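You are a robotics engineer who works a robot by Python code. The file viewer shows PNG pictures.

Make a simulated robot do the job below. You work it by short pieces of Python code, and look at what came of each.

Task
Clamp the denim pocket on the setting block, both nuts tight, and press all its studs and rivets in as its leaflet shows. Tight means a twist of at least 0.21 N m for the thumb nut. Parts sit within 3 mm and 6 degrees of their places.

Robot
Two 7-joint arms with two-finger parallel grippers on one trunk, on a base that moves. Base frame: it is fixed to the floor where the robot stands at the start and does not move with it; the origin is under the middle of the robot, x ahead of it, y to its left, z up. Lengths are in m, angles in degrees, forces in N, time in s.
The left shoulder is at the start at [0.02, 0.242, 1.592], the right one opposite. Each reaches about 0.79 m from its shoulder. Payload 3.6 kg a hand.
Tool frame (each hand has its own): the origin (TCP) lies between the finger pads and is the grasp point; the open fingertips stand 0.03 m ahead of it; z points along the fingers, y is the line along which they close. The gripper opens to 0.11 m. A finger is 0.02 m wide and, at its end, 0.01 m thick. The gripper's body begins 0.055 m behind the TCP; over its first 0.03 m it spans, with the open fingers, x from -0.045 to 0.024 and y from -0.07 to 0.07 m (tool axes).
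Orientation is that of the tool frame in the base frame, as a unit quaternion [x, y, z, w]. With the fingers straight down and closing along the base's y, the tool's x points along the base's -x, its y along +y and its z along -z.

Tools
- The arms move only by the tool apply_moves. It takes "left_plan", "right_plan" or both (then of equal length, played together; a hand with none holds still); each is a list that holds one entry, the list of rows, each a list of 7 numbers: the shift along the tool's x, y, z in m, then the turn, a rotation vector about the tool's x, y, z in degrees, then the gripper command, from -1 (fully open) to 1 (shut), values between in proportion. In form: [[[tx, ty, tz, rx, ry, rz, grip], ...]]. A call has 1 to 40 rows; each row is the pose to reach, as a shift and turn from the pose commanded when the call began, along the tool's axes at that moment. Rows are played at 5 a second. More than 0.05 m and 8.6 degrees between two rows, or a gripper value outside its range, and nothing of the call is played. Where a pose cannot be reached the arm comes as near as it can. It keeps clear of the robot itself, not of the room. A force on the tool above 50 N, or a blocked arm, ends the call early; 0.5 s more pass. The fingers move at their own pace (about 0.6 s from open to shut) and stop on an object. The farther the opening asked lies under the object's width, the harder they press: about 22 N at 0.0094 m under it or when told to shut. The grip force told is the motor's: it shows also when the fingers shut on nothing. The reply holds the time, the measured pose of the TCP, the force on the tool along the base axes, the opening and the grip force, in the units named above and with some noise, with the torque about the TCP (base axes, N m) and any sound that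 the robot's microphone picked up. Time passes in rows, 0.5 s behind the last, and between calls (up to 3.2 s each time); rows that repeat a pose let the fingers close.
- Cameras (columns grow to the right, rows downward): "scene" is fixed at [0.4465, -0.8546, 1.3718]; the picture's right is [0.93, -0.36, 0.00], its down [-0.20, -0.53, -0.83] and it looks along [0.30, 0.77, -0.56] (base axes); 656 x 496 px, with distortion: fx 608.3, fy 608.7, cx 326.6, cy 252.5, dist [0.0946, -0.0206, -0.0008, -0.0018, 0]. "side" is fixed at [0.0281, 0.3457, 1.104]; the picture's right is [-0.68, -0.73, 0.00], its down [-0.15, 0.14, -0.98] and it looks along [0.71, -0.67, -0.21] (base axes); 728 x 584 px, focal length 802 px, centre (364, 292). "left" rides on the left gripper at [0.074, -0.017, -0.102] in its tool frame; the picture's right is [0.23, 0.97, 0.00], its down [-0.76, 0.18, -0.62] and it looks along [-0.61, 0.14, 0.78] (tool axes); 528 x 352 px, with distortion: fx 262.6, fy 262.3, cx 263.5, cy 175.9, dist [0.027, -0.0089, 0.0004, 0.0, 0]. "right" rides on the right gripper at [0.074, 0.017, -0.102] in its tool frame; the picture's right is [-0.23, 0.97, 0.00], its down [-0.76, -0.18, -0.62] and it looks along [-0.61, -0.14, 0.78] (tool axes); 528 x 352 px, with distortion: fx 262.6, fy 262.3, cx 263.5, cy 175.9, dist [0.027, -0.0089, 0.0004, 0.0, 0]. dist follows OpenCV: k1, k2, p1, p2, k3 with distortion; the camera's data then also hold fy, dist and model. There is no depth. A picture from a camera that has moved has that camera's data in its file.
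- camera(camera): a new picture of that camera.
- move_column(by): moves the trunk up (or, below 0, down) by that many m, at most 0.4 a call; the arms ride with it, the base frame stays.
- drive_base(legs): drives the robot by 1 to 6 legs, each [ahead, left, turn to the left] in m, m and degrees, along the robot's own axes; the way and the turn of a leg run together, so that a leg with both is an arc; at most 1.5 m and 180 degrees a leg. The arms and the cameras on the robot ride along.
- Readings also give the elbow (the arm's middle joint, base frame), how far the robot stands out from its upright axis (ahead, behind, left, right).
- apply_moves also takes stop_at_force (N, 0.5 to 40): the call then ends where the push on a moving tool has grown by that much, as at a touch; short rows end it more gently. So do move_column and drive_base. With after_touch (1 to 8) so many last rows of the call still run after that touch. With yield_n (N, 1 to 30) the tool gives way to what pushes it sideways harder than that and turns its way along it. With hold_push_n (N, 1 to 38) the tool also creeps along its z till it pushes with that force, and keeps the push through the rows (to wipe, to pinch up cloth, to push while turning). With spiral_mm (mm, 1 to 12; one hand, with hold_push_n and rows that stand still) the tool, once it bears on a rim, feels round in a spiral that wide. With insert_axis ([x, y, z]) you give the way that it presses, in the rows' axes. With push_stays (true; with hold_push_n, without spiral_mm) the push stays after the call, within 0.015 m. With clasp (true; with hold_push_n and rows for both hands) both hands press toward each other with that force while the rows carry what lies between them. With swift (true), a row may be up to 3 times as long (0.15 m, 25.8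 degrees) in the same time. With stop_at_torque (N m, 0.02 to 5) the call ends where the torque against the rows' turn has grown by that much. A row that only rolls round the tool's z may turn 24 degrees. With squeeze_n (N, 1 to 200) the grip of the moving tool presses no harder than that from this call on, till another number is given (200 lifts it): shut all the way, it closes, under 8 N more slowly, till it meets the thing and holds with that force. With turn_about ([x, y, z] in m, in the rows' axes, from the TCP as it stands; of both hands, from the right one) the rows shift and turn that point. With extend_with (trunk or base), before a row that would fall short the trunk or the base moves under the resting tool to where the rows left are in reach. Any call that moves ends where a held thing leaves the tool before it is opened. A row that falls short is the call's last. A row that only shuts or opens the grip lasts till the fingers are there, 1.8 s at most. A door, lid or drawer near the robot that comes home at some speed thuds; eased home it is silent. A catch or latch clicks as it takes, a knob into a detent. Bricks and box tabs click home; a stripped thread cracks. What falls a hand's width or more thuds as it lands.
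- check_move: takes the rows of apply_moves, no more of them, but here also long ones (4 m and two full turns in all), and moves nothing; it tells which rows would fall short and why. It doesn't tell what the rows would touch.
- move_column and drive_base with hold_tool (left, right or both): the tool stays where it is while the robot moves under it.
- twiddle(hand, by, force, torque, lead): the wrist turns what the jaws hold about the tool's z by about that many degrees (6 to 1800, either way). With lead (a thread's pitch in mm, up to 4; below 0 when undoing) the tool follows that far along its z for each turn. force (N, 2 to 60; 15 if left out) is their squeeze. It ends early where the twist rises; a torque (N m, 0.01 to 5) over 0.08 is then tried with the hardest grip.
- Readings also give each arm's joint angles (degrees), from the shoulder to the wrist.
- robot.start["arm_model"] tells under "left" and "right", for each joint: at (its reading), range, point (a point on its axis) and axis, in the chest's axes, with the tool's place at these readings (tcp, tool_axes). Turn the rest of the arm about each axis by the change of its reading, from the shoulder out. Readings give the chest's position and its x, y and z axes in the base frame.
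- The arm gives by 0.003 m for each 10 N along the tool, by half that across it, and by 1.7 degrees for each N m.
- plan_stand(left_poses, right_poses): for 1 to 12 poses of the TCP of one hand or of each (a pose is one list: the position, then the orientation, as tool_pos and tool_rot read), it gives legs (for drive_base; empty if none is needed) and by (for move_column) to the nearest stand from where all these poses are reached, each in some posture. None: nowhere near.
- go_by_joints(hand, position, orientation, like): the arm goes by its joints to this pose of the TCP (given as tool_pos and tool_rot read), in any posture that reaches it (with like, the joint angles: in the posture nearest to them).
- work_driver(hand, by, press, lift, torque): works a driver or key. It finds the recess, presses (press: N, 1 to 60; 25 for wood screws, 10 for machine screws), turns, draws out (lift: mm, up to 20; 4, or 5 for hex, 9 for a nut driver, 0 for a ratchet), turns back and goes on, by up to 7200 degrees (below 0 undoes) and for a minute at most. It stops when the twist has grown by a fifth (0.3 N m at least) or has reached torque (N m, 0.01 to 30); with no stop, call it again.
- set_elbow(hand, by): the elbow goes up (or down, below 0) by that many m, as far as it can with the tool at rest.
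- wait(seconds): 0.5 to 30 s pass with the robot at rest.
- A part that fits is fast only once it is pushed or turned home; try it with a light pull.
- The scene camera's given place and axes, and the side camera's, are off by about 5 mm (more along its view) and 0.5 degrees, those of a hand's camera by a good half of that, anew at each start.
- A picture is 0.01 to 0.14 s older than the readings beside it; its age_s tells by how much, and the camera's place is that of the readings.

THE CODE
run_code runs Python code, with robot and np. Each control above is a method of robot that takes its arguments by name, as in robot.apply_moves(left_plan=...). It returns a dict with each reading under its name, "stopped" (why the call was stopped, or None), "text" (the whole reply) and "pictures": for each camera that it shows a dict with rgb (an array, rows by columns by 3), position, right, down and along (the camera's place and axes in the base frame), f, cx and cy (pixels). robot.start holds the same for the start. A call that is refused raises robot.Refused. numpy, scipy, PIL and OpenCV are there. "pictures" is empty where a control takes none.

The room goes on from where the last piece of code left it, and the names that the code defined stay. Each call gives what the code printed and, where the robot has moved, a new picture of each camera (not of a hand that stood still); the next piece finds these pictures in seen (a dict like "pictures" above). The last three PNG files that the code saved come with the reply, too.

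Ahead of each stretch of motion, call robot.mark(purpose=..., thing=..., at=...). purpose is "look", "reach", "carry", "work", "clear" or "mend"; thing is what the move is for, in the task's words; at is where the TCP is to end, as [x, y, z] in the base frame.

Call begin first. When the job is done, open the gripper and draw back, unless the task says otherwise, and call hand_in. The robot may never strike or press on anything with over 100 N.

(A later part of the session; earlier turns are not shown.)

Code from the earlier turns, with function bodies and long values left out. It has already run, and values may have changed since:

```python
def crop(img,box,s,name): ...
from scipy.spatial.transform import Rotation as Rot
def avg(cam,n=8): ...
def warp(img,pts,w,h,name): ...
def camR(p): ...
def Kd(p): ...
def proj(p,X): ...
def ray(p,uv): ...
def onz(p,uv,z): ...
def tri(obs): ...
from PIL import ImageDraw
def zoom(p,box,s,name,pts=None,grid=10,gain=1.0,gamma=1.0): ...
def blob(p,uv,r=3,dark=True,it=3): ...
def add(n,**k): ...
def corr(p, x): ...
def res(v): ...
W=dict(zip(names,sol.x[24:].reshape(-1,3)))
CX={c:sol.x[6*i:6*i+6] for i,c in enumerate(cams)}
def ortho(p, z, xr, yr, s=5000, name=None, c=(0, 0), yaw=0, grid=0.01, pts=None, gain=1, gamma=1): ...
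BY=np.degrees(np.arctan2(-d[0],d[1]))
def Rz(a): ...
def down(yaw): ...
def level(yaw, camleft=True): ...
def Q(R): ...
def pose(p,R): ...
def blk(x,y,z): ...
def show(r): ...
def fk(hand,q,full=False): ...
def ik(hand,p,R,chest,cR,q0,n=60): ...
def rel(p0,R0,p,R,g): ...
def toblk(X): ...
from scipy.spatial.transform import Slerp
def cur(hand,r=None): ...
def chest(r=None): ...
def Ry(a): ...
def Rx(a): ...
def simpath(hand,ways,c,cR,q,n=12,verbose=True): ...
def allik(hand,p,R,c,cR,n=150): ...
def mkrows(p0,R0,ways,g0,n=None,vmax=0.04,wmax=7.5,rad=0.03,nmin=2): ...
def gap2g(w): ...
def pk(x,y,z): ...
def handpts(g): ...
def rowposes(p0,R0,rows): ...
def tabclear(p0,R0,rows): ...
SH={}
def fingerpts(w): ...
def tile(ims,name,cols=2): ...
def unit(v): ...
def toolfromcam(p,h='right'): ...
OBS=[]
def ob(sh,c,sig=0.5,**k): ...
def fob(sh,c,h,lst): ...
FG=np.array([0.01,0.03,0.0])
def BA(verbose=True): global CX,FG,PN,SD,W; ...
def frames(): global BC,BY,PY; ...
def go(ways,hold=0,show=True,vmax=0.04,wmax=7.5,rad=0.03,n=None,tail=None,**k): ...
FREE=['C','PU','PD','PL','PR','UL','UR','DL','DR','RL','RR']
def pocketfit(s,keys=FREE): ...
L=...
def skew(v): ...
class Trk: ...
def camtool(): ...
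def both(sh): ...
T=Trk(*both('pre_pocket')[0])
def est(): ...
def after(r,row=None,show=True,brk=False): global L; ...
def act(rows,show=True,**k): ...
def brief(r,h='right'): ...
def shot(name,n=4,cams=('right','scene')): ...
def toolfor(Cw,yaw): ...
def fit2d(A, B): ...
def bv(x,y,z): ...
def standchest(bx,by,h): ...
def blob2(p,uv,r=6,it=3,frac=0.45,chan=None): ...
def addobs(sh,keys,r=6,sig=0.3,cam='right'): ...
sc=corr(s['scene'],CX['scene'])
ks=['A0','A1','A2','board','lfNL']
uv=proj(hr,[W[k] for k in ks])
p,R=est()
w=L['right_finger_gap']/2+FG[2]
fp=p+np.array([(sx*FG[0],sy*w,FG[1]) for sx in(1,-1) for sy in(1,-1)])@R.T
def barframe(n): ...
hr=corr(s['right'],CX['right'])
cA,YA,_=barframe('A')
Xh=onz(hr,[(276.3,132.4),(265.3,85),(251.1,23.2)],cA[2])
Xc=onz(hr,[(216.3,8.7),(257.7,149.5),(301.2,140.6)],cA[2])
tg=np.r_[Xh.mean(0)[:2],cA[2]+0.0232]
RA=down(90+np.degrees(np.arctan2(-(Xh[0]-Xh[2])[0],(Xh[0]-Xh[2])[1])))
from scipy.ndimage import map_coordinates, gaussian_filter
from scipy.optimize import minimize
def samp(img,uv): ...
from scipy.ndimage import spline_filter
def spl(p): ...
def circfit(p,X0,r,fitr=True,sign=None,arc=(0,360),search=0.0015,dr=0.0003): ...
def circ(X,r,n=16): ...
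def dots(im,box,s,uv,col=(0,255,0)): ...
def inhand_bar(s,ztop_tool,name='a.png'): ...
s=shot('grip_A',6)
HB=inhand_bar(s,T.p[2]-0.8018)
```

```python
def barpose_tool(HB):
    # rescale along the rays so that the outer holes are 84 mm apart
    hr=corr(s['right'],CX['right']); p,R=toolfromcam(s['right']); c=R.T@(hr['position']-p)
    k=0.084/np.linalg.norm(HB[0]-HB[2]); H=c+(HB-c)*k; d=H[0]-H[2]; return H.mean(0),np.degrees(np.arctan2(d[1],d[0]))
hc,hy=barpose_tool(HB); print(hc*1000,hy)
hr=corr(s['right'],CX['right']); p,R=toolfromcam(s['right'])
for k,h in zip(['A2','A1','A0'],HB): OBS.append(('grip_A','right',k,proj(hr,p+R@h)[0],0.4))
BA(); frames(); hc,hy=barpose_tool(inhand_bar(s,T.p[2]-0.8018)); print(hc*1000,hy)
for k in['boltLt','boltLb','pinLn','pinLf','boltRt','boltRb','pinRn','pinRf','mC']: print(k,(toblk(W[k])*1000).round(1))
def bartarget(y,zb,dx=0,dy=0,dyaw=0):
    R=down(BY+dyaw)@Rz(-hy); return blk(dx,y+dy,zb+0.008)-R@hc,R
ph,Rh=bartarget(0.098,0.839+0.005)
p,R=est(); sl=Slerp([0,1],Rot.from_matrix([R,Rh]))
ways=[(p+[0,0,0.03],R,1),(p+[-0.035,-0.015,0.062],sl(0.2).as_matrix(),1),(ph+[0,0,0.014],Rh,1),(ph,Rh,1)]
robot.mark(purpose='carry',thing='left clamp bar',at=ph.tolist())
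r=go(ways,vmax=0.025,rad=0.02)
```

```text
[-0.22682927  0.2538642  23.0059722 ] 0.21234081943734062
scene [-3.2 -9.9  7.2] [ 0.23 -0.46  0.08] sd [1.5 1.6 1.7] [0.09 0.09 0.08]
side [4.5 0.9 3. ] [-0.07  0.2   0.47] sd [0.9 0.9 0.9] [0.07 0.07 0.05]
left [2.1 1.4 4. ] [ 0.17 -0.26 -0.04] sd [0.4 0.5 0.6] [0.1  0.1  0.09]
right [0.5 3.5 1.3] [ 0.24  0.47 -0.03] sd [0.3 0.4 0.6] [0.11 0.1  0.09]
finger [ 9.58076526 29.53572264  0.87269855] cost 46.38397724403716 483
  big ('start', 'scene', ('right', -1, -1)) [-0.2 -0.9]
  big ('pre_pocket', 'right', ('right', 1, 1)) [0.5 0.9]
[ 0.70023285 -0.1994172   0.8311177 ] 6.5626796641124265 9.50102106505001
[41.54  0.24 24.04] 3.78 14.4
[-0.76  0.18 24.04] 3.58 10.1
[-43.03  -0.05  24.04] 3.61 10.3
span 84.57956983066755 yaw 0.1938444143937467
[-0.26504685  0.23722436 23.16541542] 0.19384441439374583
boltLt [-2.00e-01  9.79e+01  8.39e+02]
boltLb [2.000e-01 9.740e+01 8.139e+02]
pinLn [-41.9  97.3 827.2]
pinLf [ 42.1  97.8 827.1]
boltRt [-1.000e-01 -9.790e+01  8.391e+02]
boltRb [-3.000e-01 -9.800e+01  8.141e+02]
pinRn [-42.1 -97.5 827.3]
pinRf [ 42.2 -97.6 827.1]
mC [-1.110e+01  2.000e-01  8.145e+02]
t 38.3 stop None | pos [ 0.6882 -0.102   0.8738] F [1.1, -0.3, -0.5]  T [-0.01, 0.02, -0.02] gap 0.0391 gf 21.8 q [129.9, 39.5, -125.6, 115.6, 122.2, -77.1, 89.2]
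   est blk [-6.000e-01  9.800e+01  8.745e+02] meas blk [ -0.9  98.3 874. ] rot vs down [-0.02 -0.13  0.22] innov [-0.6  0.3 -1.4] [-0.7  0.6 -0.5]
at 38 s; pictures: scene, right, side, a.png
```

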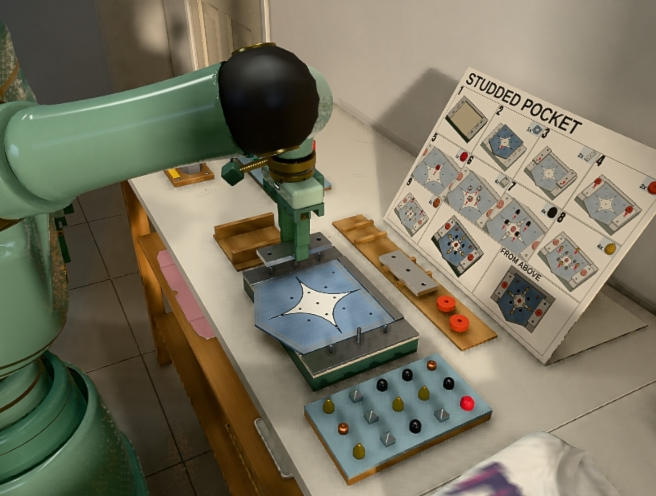

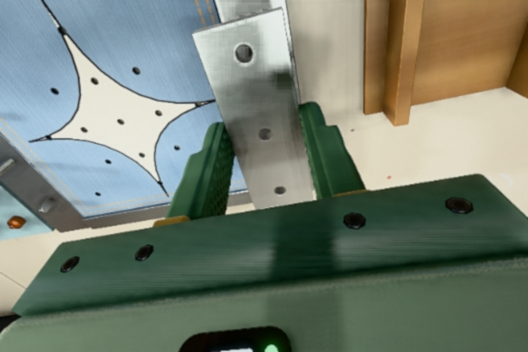

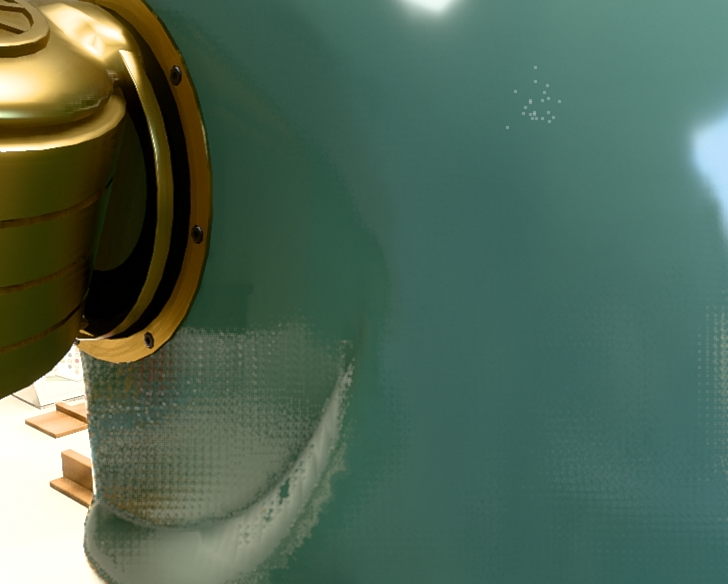

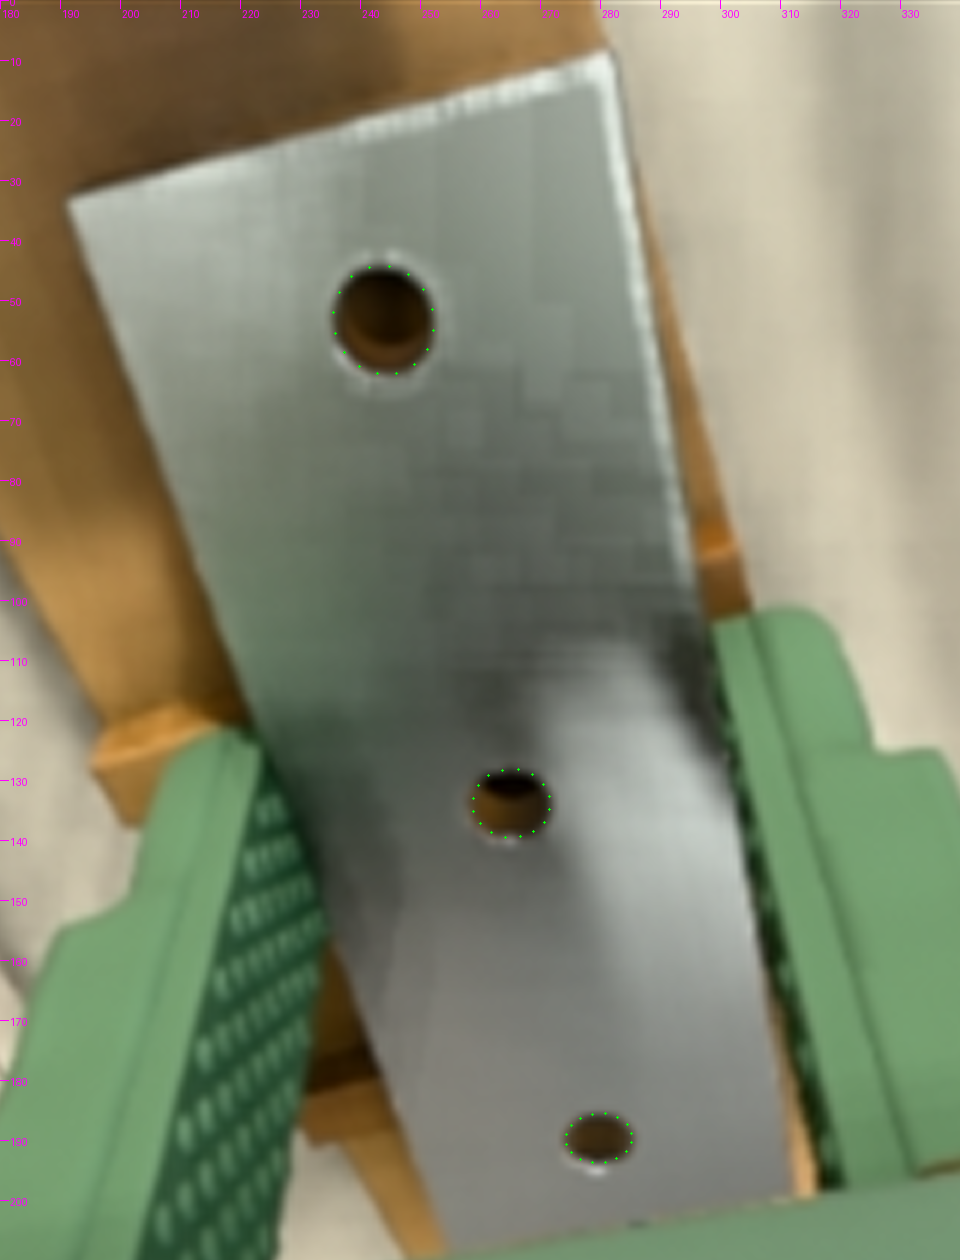

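```python
s=shot('hover_A',6); hr=corr(s['right'],CX['right']); sc=corr(s['scene'],CX['scene'])
def markobs(s,keys,name=None):
    hr=corr(s['right'],CX['right']); out={}; pts=[]
    for k in keys:
        X,rr,q=circfit(hr,W['m'+k],0.0018,fitr=False,sign=1,search=0.002); out[k]=proj(hr,X)[0]; pts.append(proj(hr,circ(X,rr,10)))
        print(k,(Rz(-BY)@(X-W['m'+k])*1000).round(2)[:2],round(q,1),end='; ')
    print(); return out,np.vstack(pts)
mo,pts=markobs(s,FREE)
box=(0,0,330,240); dots(zoom(hr,box,4.5,None),box,4.5,np.vstack([pts,proj(hr,[W[k] for k in('boltRt','boltRb','pinRf')])])).save('a.png')
p,R=est(); Hs=np.array([p+R@(hc+[x,0,0]) for x in(.042,0,-.042)])
zoom(sc,(245,220,345,290),12,'b.png',pts=proj(sc,Hs))
```

```text
C [-0.24 -0.94] 14.2; PU [ 0.02 -0.92] 13.7; PD [-0.15 -1.05] 15.3; PL [-0.31 -0.73] 14.2; PR [-0.25 -1.29] 14.2; UL [-0.06 -0.84] 12.7; UR [-0.2  -1.04] 13.5; DL [-0.28 -0.78] 12.8; DR [-0.14 -1.24] 13.7; RL [3.05 2.28] 6.1; RR [-0.27 -0.99] 12.3;
at 38 s; pictures: a.png, b.png
```

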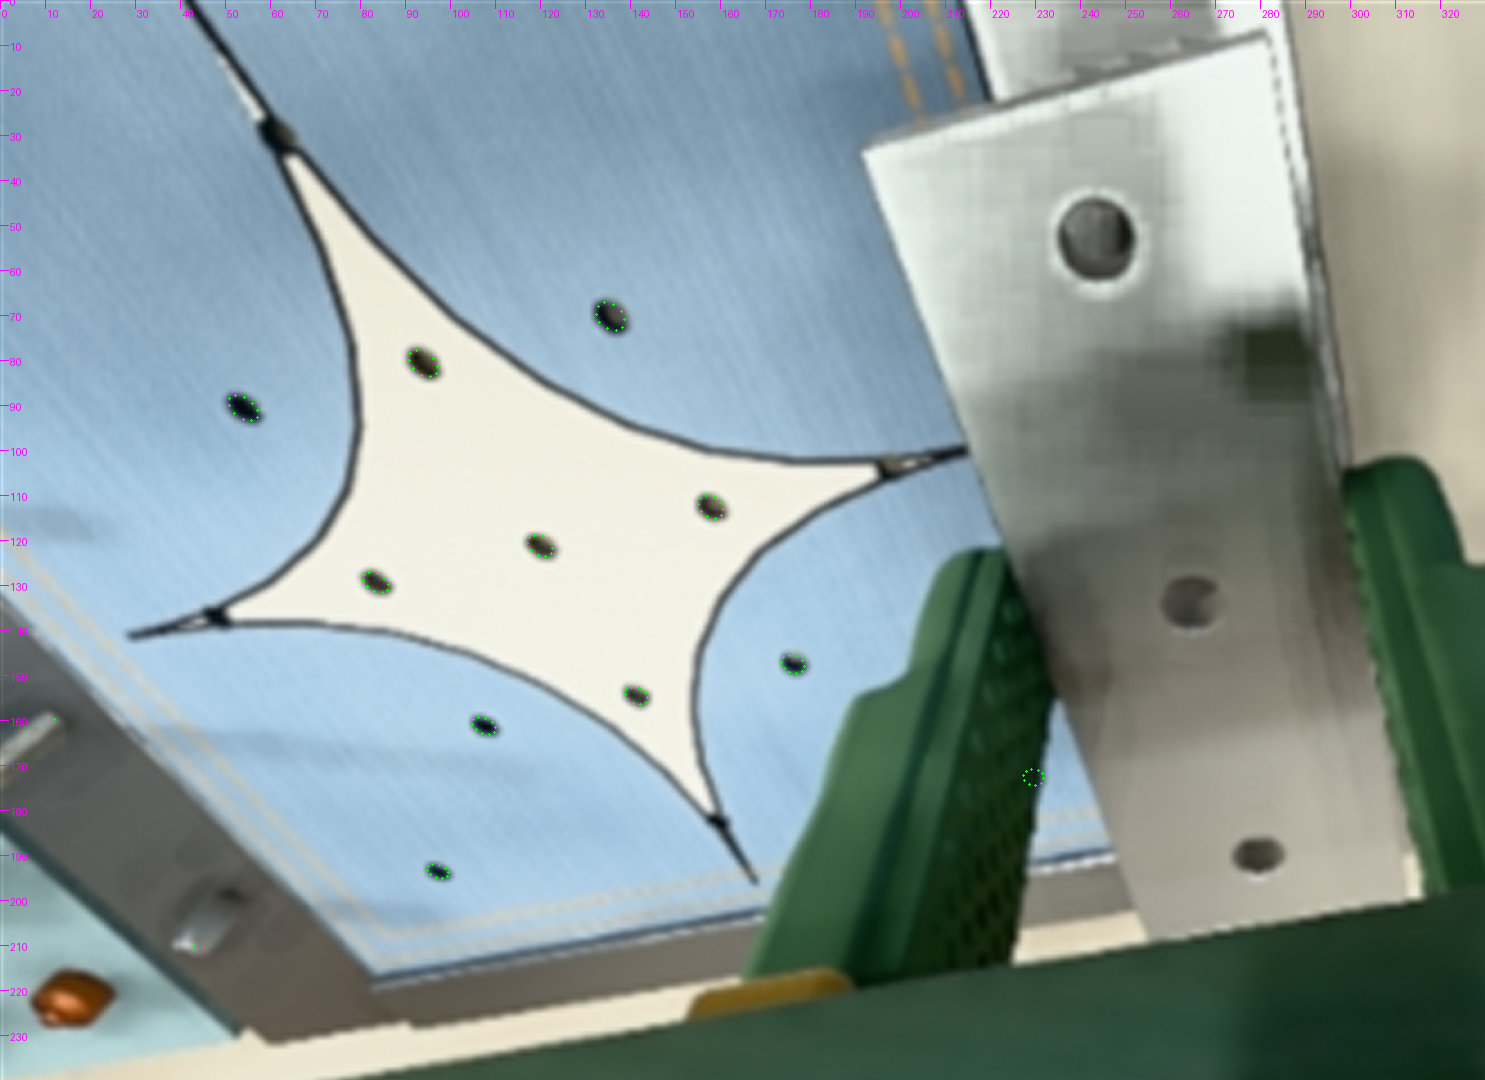

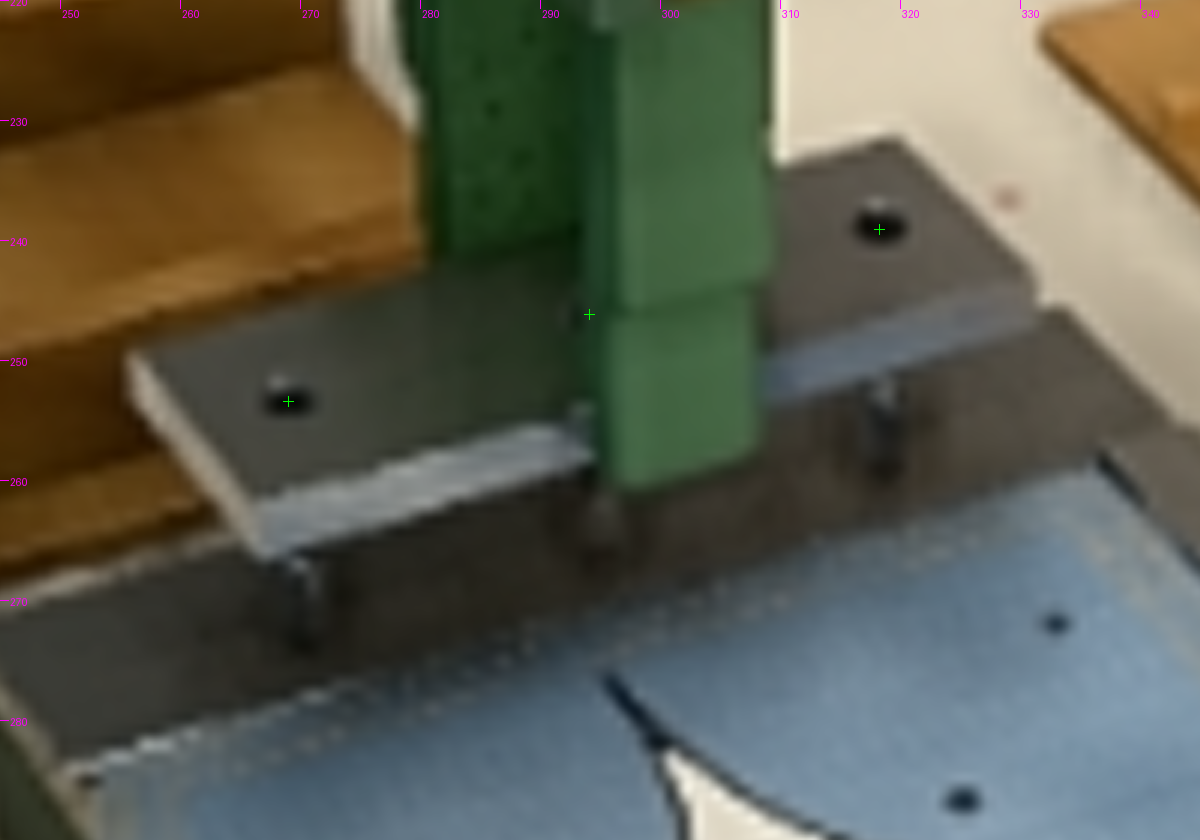

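```python
for k,u in mo.items():
    if k!='RL': OBS.append(('hover_A','right','m'+k,u,0.2))
BA(); frames()
def shottool(sh):
    return toolfromcam(corr(SH[sh]['right'],PN[(sh,'right')]))
p2,R2=shottool('hover_A'); print('vis',toblk(p2)*1000,'est',toblk(T.p)*1000)
hc,hy=barpose_tool(inhand_bar(s,0.0232)); print(hc*1000,hy)
print('bar centre',toblk(p2+R2@hc)*1000)
for k in['boltLt','boltLb','pinLn','pinLf','mC']: print(k,(toblk(W[k])*1000).round(1))
T.upd(p2,R2,sp=0.0002,sr=0.05)
pt,Rt=bartarget(0.0977,0.8145-0.0015); ph,_=bartarget(0.0977,0.841)
robot.mark(purpose='carry',thing='left clamp bar',at=pt.tolist())
r=go([(ph,Rt,1),(pt,Rt,1)],vmax=0.004,rad=0.001,hold=1,stop_at_force=4)
```

```text
scene [-3.5 -9.6  7.7] [ 0.22 -0.47  0.07] sd [1.5 1.5 1.6] [0.08 0.09 0.07]
side [4.3 0.9 3.2] [-0.08  0.19  0.46] sd [0.9 0.8 0.9] [0.06 0.07 0.05]
left [2.2 1.4 4.1] [ 0.18 -0.25 -0.05] sd [0.4 0.4 0.6] [0.1  0.1  0.09]
right [0.5 3.5 1.2] [ 0.24  0.46 -0.04] sd [0.3 0.4 0.6] [0.1  0.1  0.09]
finger [ 9.58548919 29.61597354  0.881376  ] cost 48.45162395717479 509
  big ('start', 'scene', ('right', -1, -1)) [-0.2 -0.9]
  big ('pre_pocket', 'right', ('right', 1, 1)) [0.5 0.9]
[ 0.70012007 -0.19945877  0.83114859] 6.544103854980646 9.486356732271432
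vis [-3.56772328e-01  9.82480444e+01  8.74397468e+02] est [-4.83131384e-01  9.80139377e+01  8.74480595e+02]
[41.89  0.26 23.2 ] 3.86 16.8
[-1.00e-01  1.00e-02  2.32e+01] 3.65 8.2
[-42.39  -0.06  23.2 ] 3.51 11.0
span 84.28464501571285 yaw 0.21667324765524434
[ 0.03817401  0.12487874 22.77361887] 0.2166732476552443
bar centre [-3.38381355e-01  9.83696561e+01  8.51623807e+02]
boltLt [-2.00e-01  9.79e+01  8.39e+02]
boltLb [2.000e-01 9.730e+01 8.139e+02]
pinLn [-41.9  97.2 827.2]
pinLf [ 42.1  97.8 827.2]
mC [-11.3   0.  814.8]
t 41.1 stop stopped in row 11 (right hand): the force on the tool changed by as much as was asked; the commanded pose now lies on the row's line, as far along as the tool got | pos [ 0.6903 -0.1021  0.8445] F [0.6, -0.4, -0.6]  T [-0.03, 0.01, 0.0] gap 0.0391 gf 22.3 q [125.8, 39.0, -126.3, 114.6, 117.5, -74.4, 89.2]
   > stopped in row 11 (right hand): the force on the tool changed by as much as was asked; the commanded pose now lies on the row's line, as far along as the tool got
   est blk [  1.   97.7 845.2] meas blk [  1.   97.7 845.2] rot vs down [-0.02 -0.02  0.37] innov [1.3 0.4 0.7] [-0.7 -0.5  1.4]
at 41 s; pictures: scene, right, side, a.png
```

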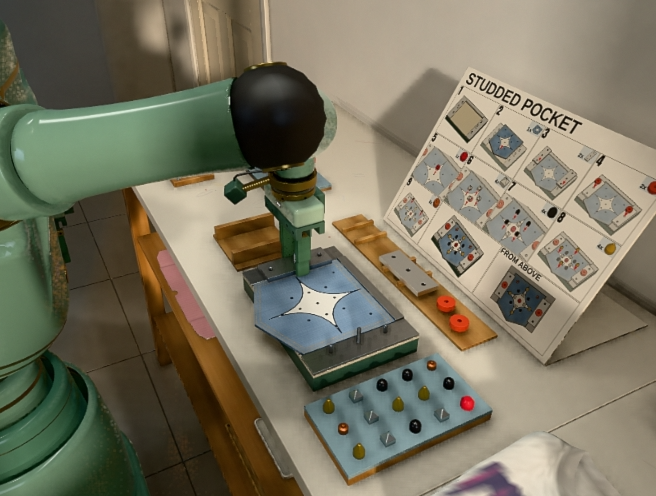

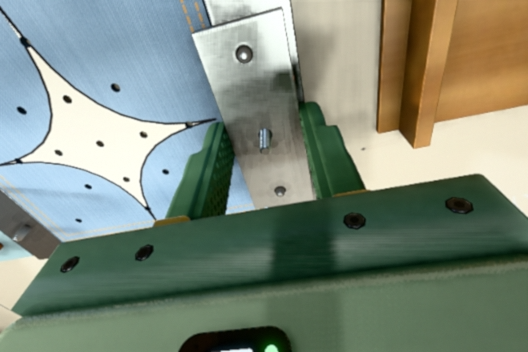

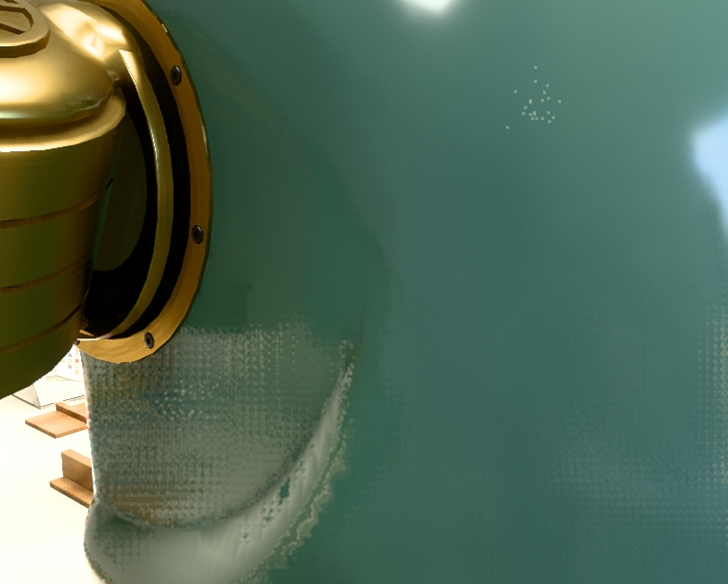

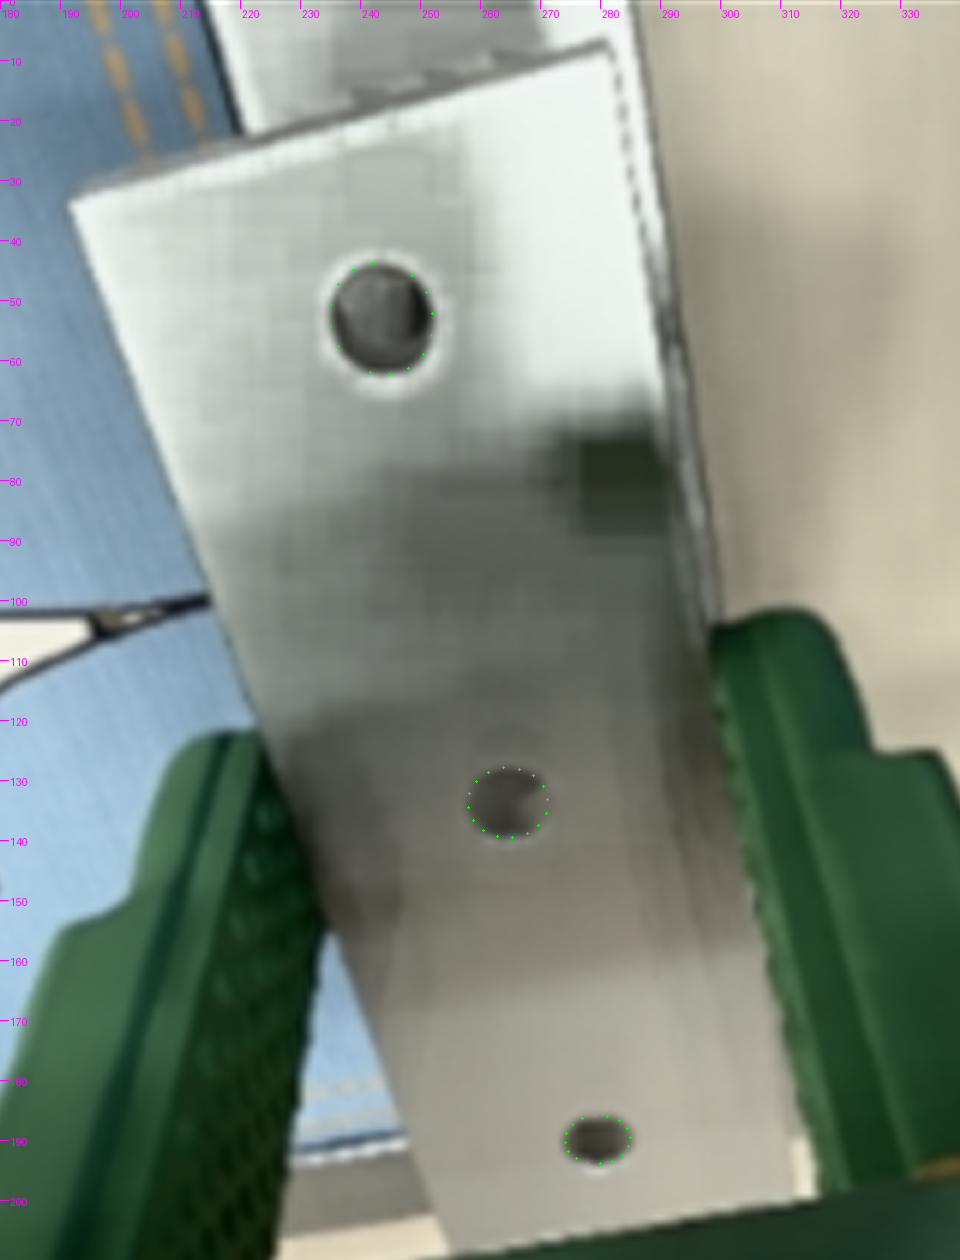

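```python
s=shot('seat_A',6); mo,pts=markobs(s,[k for k in FREE if k!='RL'])
for k,u in mo.items(): OBS.append(('seat_A','right','m'+k,u,0.2))
hr=corr(s['right'],CX['right'])
tile([zoom(hr,(225,35,265,75),16,None,grid=5),zoom(hr,(245,118,285,158),16,None,grid=5)],'a.png')
cB,YB,_=barframe('B'); RB=down(90+YB); tB=cB+[0,0,0.0232+0.03]
p,R=est(); sl=Slerp([0,1],Rot.from_matrix([R,RB])); g=gap2g(0.052)
ways=[(p+[0,0,0.035],R,g),(p+[0.03,-0.01,0.045],sl(0.2).as_matrix(),g),(tB+[0,0,0.025],RB,gap2g(0.054)),(tB,RB,gap2g(0.054))]
robot.mark(purpose='clear',thing='left clamp bar',at=(p+[0,0,0.035]).tolist())
r=act([[0,0,0,0,0,0,g]],show=False)
robot.mark(purpose='reach',thing='right clamp bar',at=tB.tolist())
r=go(ways,vmax=0.03,rad=0.015)
```

```text
C [1.06 0.1 ] 15.8; PU [1.08 0.14] 14.7; PD [1.05 0.08] 16.7; PL [1.14 0.19] 15.3; PR [1.2  0.01] 15.1; UL [0.88 0.29] 14.0; UR [1.24 0.18] 13.8; DL [1.04 0.17] 13.3; DR [1.24 0.08] 14.0; RR [1.5 0.1] 12.2; 
t 45.4 stop None | pos [ 0.859  -0.1606  0.8546] F [0.3, -0.4, 0.4]  T [-0.01, 0.02, 0.03] gap 0.0535 gf 0.0 q [107.9, 34.6, -103.8, 68.4, 126.0, -96.1, -28.2]
   est blk [161.9  20.7 855.1] meas blk [161.6  20.9 855.1] rot vs down [-1.000e-02  1.000e-01  9.021e+01] innov [ 0.2 -0.  -0.7] [-1.4  0.5  0.5]
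at 45 s; pictures: scene, right, side, a.png
```

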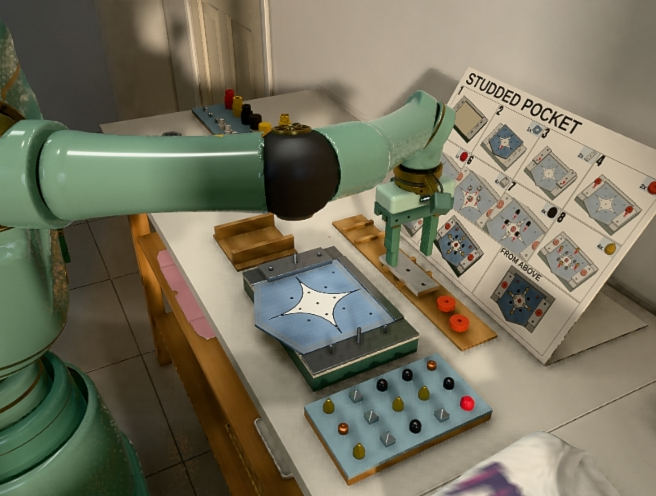

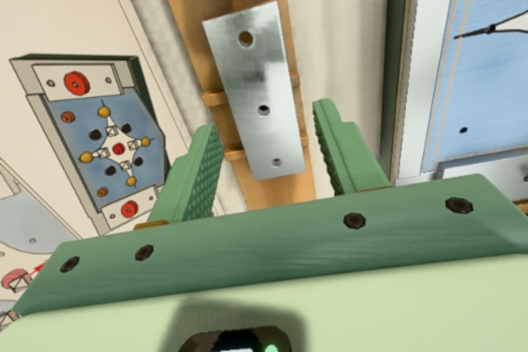

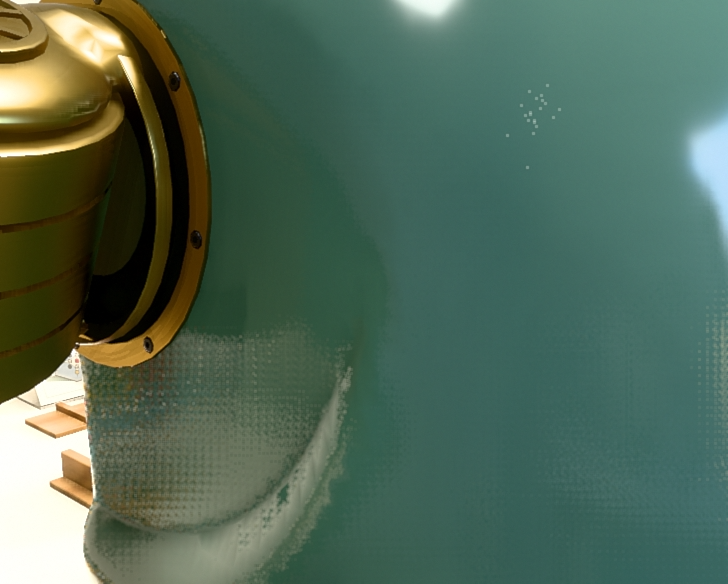

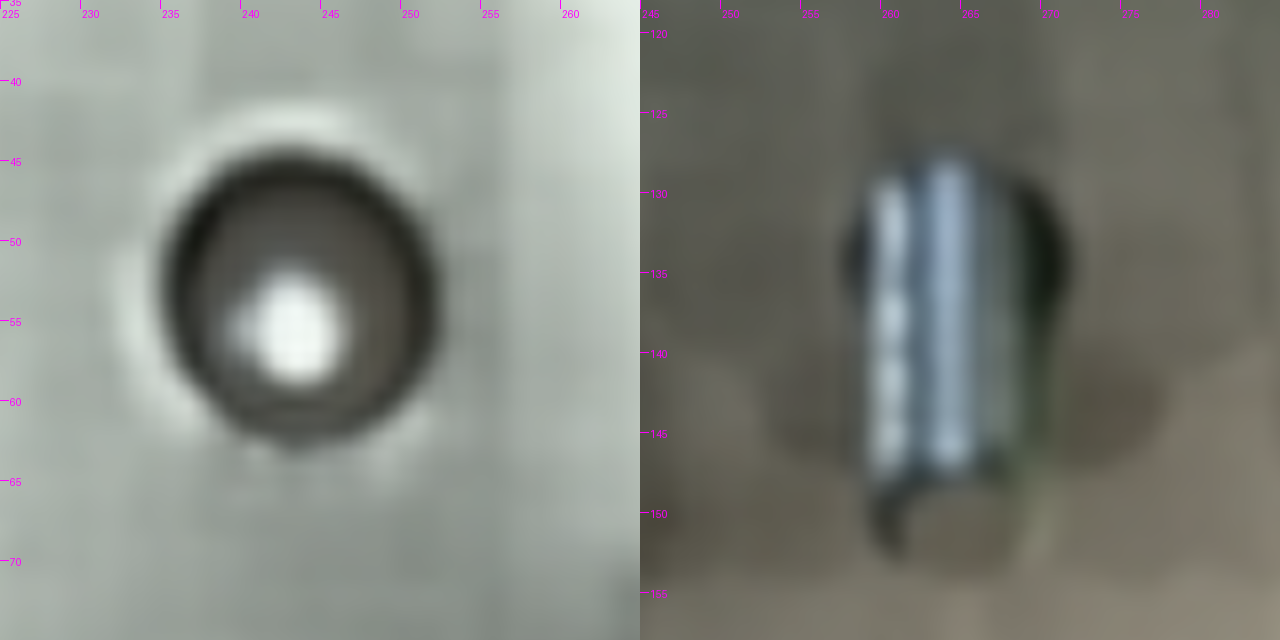

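```python
s=shot('over_B',6); hr=corr(s['right'],CX['right'])
for k in('B0','B1','B2'):
    X,rr,q=circfit(hr,W[k],0.0037,sign=1); print(k,((X-W[k])*1000).round(2),rr,q); OBS.append(('over_B','right',k,proj(hr,X)[0],0.3))
mo,pts=markobs(s,['RL']); OBS.append(('over_B','right','mRL',mo['RL'],0.25))
h2=corr(SH['seat_A']['right'],CX['right']); X,rr,q=circfit(h2,W['boltLt']+bv(0.001,0,0),0.0029,fitr=False,search=0.001); print(proj(h2,X),q)
BA(); frames()
o=zoom(hr,(0,40,190,240),6,None); o.rotate(-90,expand=True).save('a.png')
zoom(corr(s['scene'],CX['scene']),(245,235,345,290),12,'b.png')
```

```text
B0 [ 0.86 -0.23  0.  ] 0.0035143528158320192 8.815651701307631
B1 [0.65 0.01 0.  ] 0.003735089538241216 12.844336015051832
B2 [0.5  0.05 0.  ] 0.003783578253086262 13.035881020474669
RL [ 1.88 -0.73] 14.7; 
[[264.13296851 149.63653677]] 4.894090791386283
scene [-2.7 -9.5  6.7] [ 0.21 -0.44  0.09] sd [1.4 1.5 1.5] [0.08 0.08 0.07]
side [4.4 1.1 2.9] [-0.09  0.2   0.45] sd [0.9 0.8 0.9] [0.06 0.06 0.05]
left [2.1 1.4 3.8] [ 0.18 -0.26 -0.04] sd [0.4 0.4 0.6] [0.1  0.1  0.09]
right [0.3 3.6 0.8] [ 0.25  0.39 -0.11] sd [0.3 0.4 0.6] [0.1  0.1  0.08]
finger [ 9.613291   29.55690087  0.96338926] cost 54.777859608186844 549
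  big ('start', 'scene', ('right', -1, -1)) [-0.3 -0.9]
  big ('pre_pocket', 'right', ('right', 1, 1)) [0.6 0.8]
[ 0.70044543 -0.19956359  0.83103441] 6.576273317870766 9.52021694675782
at 45 s; pictures: a.png, b.png
```

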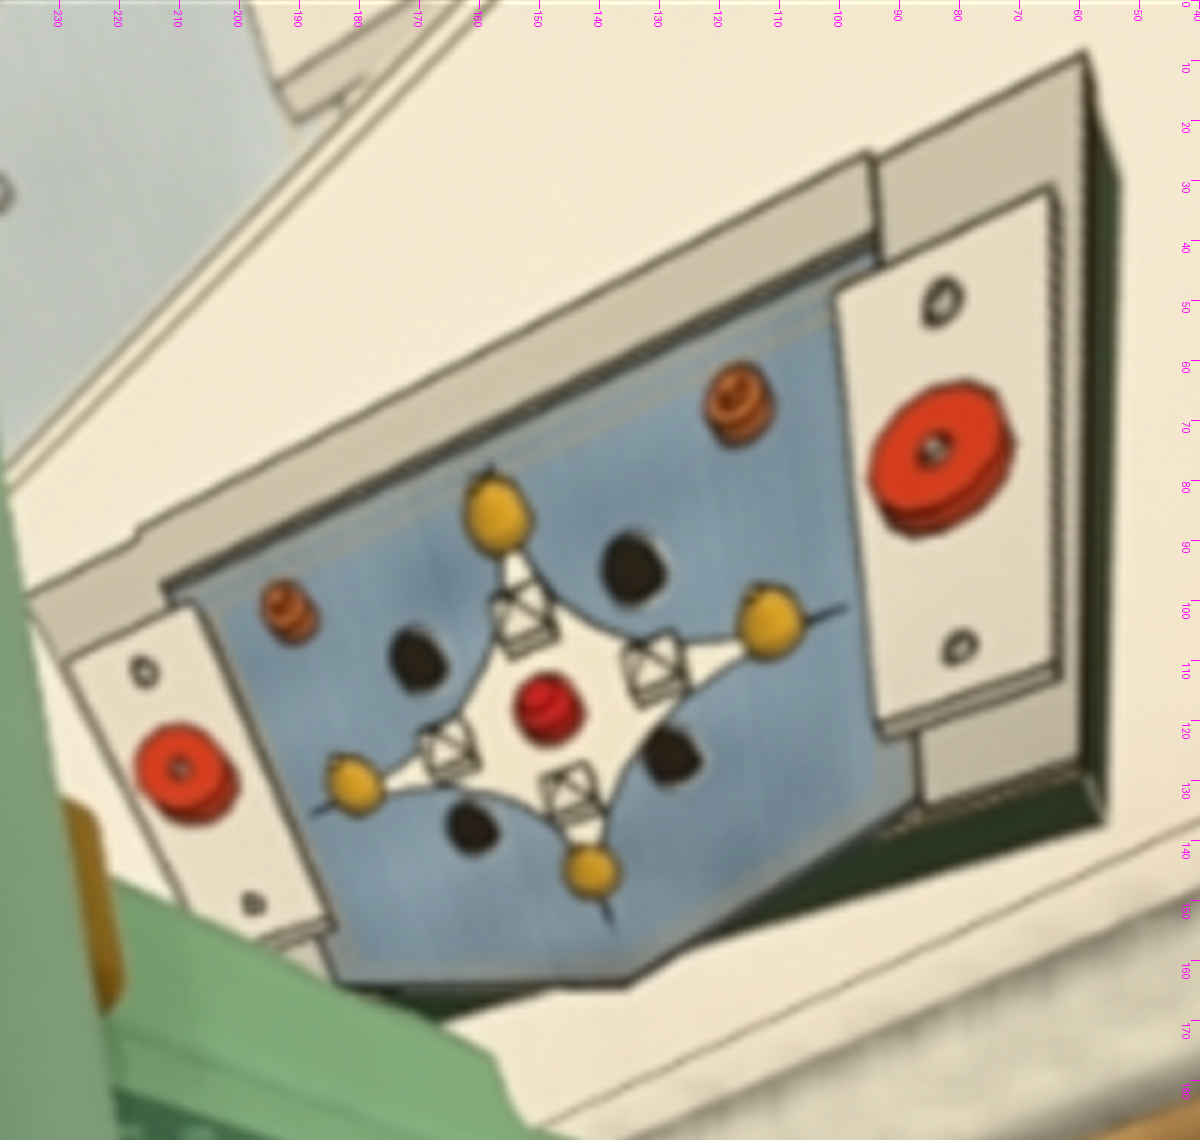

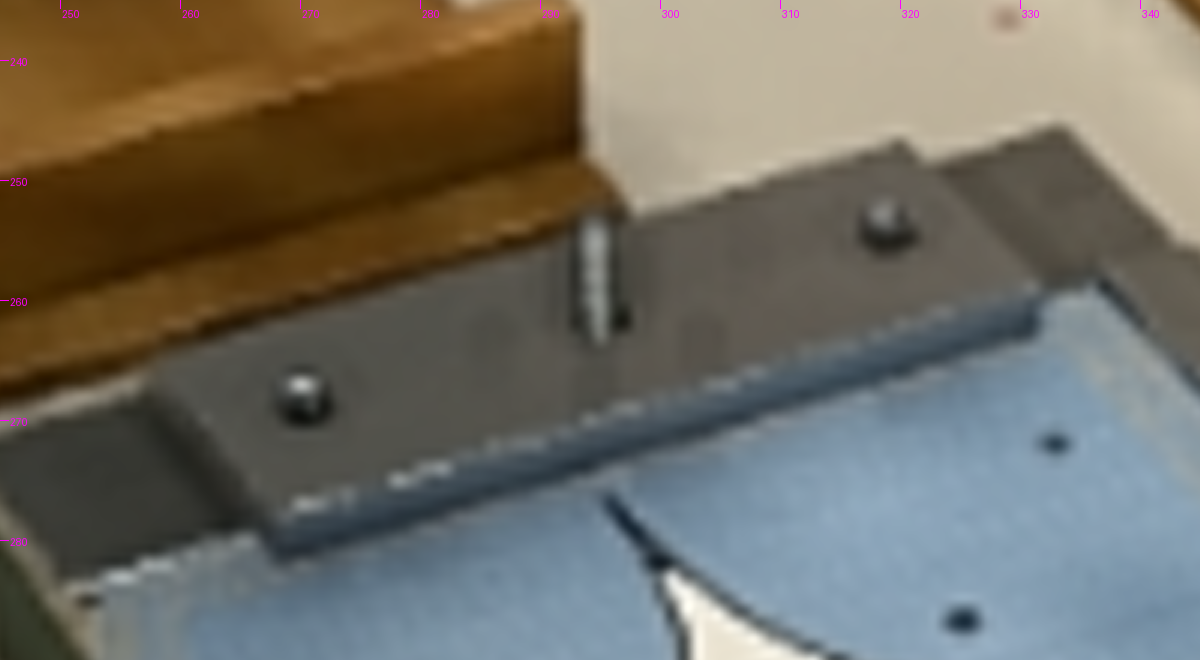

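```python
T.upd(*shottool('over_B'),sp=0.0003,sr=0.06)
cB,YB,_=barframe('B'); RB=down(90+YB); tg=cB+[0,0,0.023]; print(cB,YB)
robot.mark(purpose='reach',thing='right clamp bar',at=tg.tolist())
r=go([(tg,RB,gap2g(0.052))],vmax=0.015,tail=[1.0])
s=shot('grip_B',6); hc,hy=barpose_tool(inhand_bar(s,T.p[2]-cB[2])); print(hc*1000,hy)
if abs(r['right_finger_gap']-0.039)<0.002 and np.abs(hc-[0,0,0.023]).max()<0.002:
    ph,Rh=bartarget(-0.0977,0.839+0.005)
    p,R=est(); sl=Slerp([0,1],Rot.from_matrix([R,Rh]))
    ways=[(p+[0,0,0.03],R,1),(p+[-0.035,-0.025,0.062],sl(0.2).as_matrix(),1),(ph+[0,0,0.014],Rh,1),(ph,Rh,1)]
    robot.mark(purpose='carry',thing='right clamp bar',at=ph.tolist())
    r=go(ways,vmax=0.025,rad=0.02)
```

```text
[ 0.85911383 -0.16054041  0.80204229] 6.522980163318154
t 47.7 stop None | pos [ 0.8588 -0.16    0.824 ] F [0.0, -0.4, -0.3]  T [0.0, -0.04, -0.01] gap 0.0395 gf 21.4 q [104.1, 34.2, -103.1, 66.9, 122.8, -92.6, -30.3]
   est blk [162.1  20.7 824.9] meas blk [161.9  20.9 824.7] rot vs down [ 4.000e-02 -3.000e-02  9.001e+01] innov [-0.3  0.5 -1. ] [-0.1  0.   0.5]
[41.28  0.3  22.9 ] 3.84 12.9
[-0.9   0.16 22.9 ] 3.63 12.2
[-42.69   0.06  22.9 ] 3.43 12.3
span 83.96428312809698 yaw 0.16802538083934593
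[-0.80113396  0.16817282 22.94997589] 0.168025380839344
t 51.1 stop None | pos [ 0.7107 -0.2965  0.8746] F [0.2, -0.8, -1.4]  T [0.01, 0.02, 0.01] gap 0.0395 gf 22.1 q [128.7, 71.1, -122.8, 110.3, 121.8, -93.7, 64.5]
   est blk [ -1.  -97.6 874.9] meas blk [ -1.4 -97.1 874.8] rot vs down [-0.   -0.04  0.17] innov [-0.2  0.4 -0.3] [-1.1  0.9  0.2]
at 51 s; pictures: scene, right, side, a.png
```

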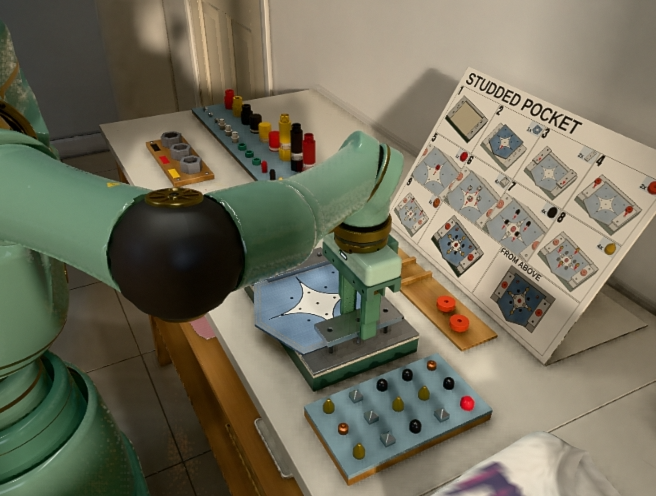

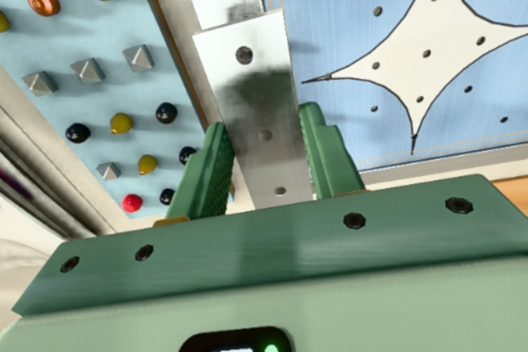

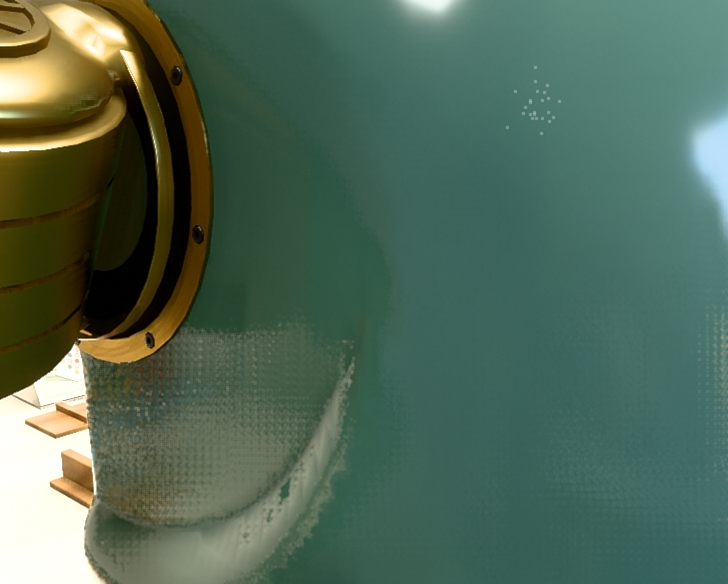

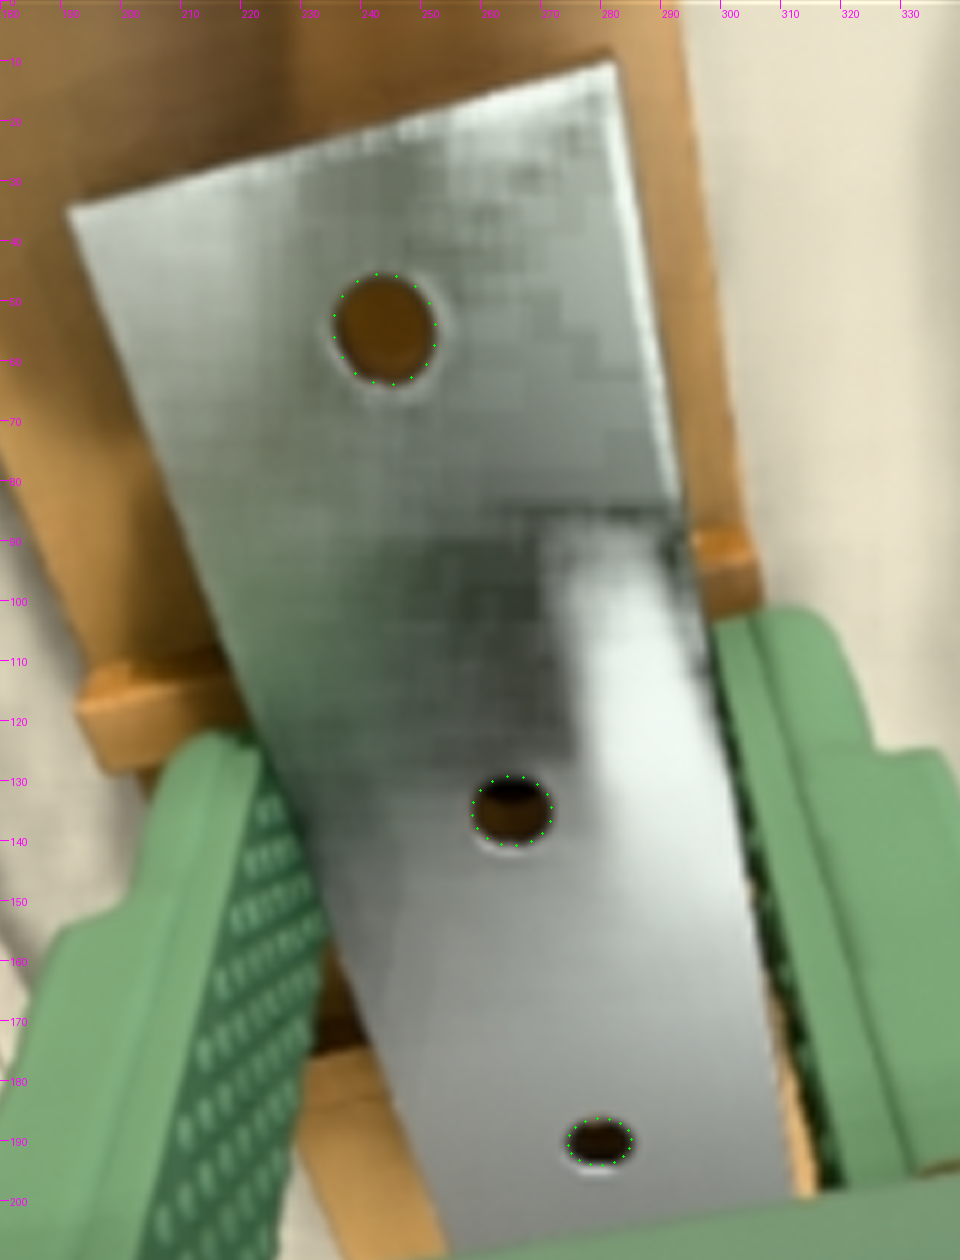

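```python
s=shot('hover_B',6)
mo,pts=markobs(s,['C','PU','PL','PR','UL','UR','DR','RL'])
for k,u in mo.items(): OBS.append(('hover_B','right','m'+k,u,0.2))
BA(); frames()
p2,R2=shottool('hover_B'); print('vis',toblk(p2)*1000,'est',toblk(T.p)*1000)
hc,hy=barpose_tool(inhand_bar(s,0.023)); print(hc*1000,hy); print('bar centre',toblk(p2+R2@hc)*1000)
for k in['boltRt','boltRb','pinRn','pinRf','mC']: print(k,(toblk(W[k])*1000).round(1))
hr=corr(s['right'],CX['right']); sc=corr(s['scene'],CX['scene'])
Hs=np.array([p2+R2@(hc+[x,0,0]) for x in(.042,0,-.042)])
zoom(sc,(300,290,420,380),10,'b.png',pts=proj(sc,Hs),gamma=0.8)
zoom(hr,(0,0,210,235),5.5,'c.png')
```

```text
C [1.09 0.  ] 14.7; PU [ 1.04 -0.05] 14.4; PL [ 1.2  -0.06] 14.6; PR [ 1.05 -0.07] 13.9; UL [ 1.16 -0.04] 13.4; UR [ 1.22 -0.08] 12.2; DR [1.12 0.14] 11.2; RL [0.8  0.13] 13.2; 
scene [-2.2 -9.5  6.5] [ 0.21 -0.42  0.11] sd [1.4 1.4 1.5] [0.08 0.08 0.07]
side [4.5 1.2 2.9] [-0.1   0.21  0.45] sd [0.8 0.8 0.9] [0.06 0.06 0.05]
left [2.1 1.4 3.7] [ 0.2  -0.26 -0.03] sd [0.4 0.4 0.6] [0.1  0.1  0.09]
right [0.  3.5 0.7] [ 0.26  0.32 -0.09] sd [0.3 0.4 0.5] [0.09 0.08 0.07]
finger [ 9.63448433 29.56983478  0.99231032] cost 59.01073989678669 571
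  big ('start', 'scene', ('right', -1, -1)) [-0.4 -0.8]
  big ('pre_pocket', 'right', ('right', 1, 1)) [0.8 0.8]
[ 0.70063115 -0.19957581  0.83101673] 6.603711211732263 9.547199189014737
vis [ -1.89700961 -97.52877969 874.61487588] est [ -1.25280961 -97.55507555 874.86734836]
[41.33  0.06 23.  ] 3.87 17.9
[-0.82  0.62 23.  ] 3.39 5.9
[-42.98   0.23  23.  ] 3.33 10.1
span 84.30379375694731 yaw -0.11505070506437426
[-0.56573161  0.36357873 22.54415772] -0.11505070506437401
bar centre [ -1.33290751 -97.16781585 852.07063531]
boltRt [-1.00e-01 -9.80e+01  8.39e+02]
boltRb [-3.00e-01 -9.80e+01  8.14e+02]
pinRn [-42.1 -97.6 827.1]
pinRf [ 42.3 -97.7 827. ]
mC [-1.120e+01  1.000e-01  8.145e+02]
at 51 s; pictures: a.png, b.png, c.png
```

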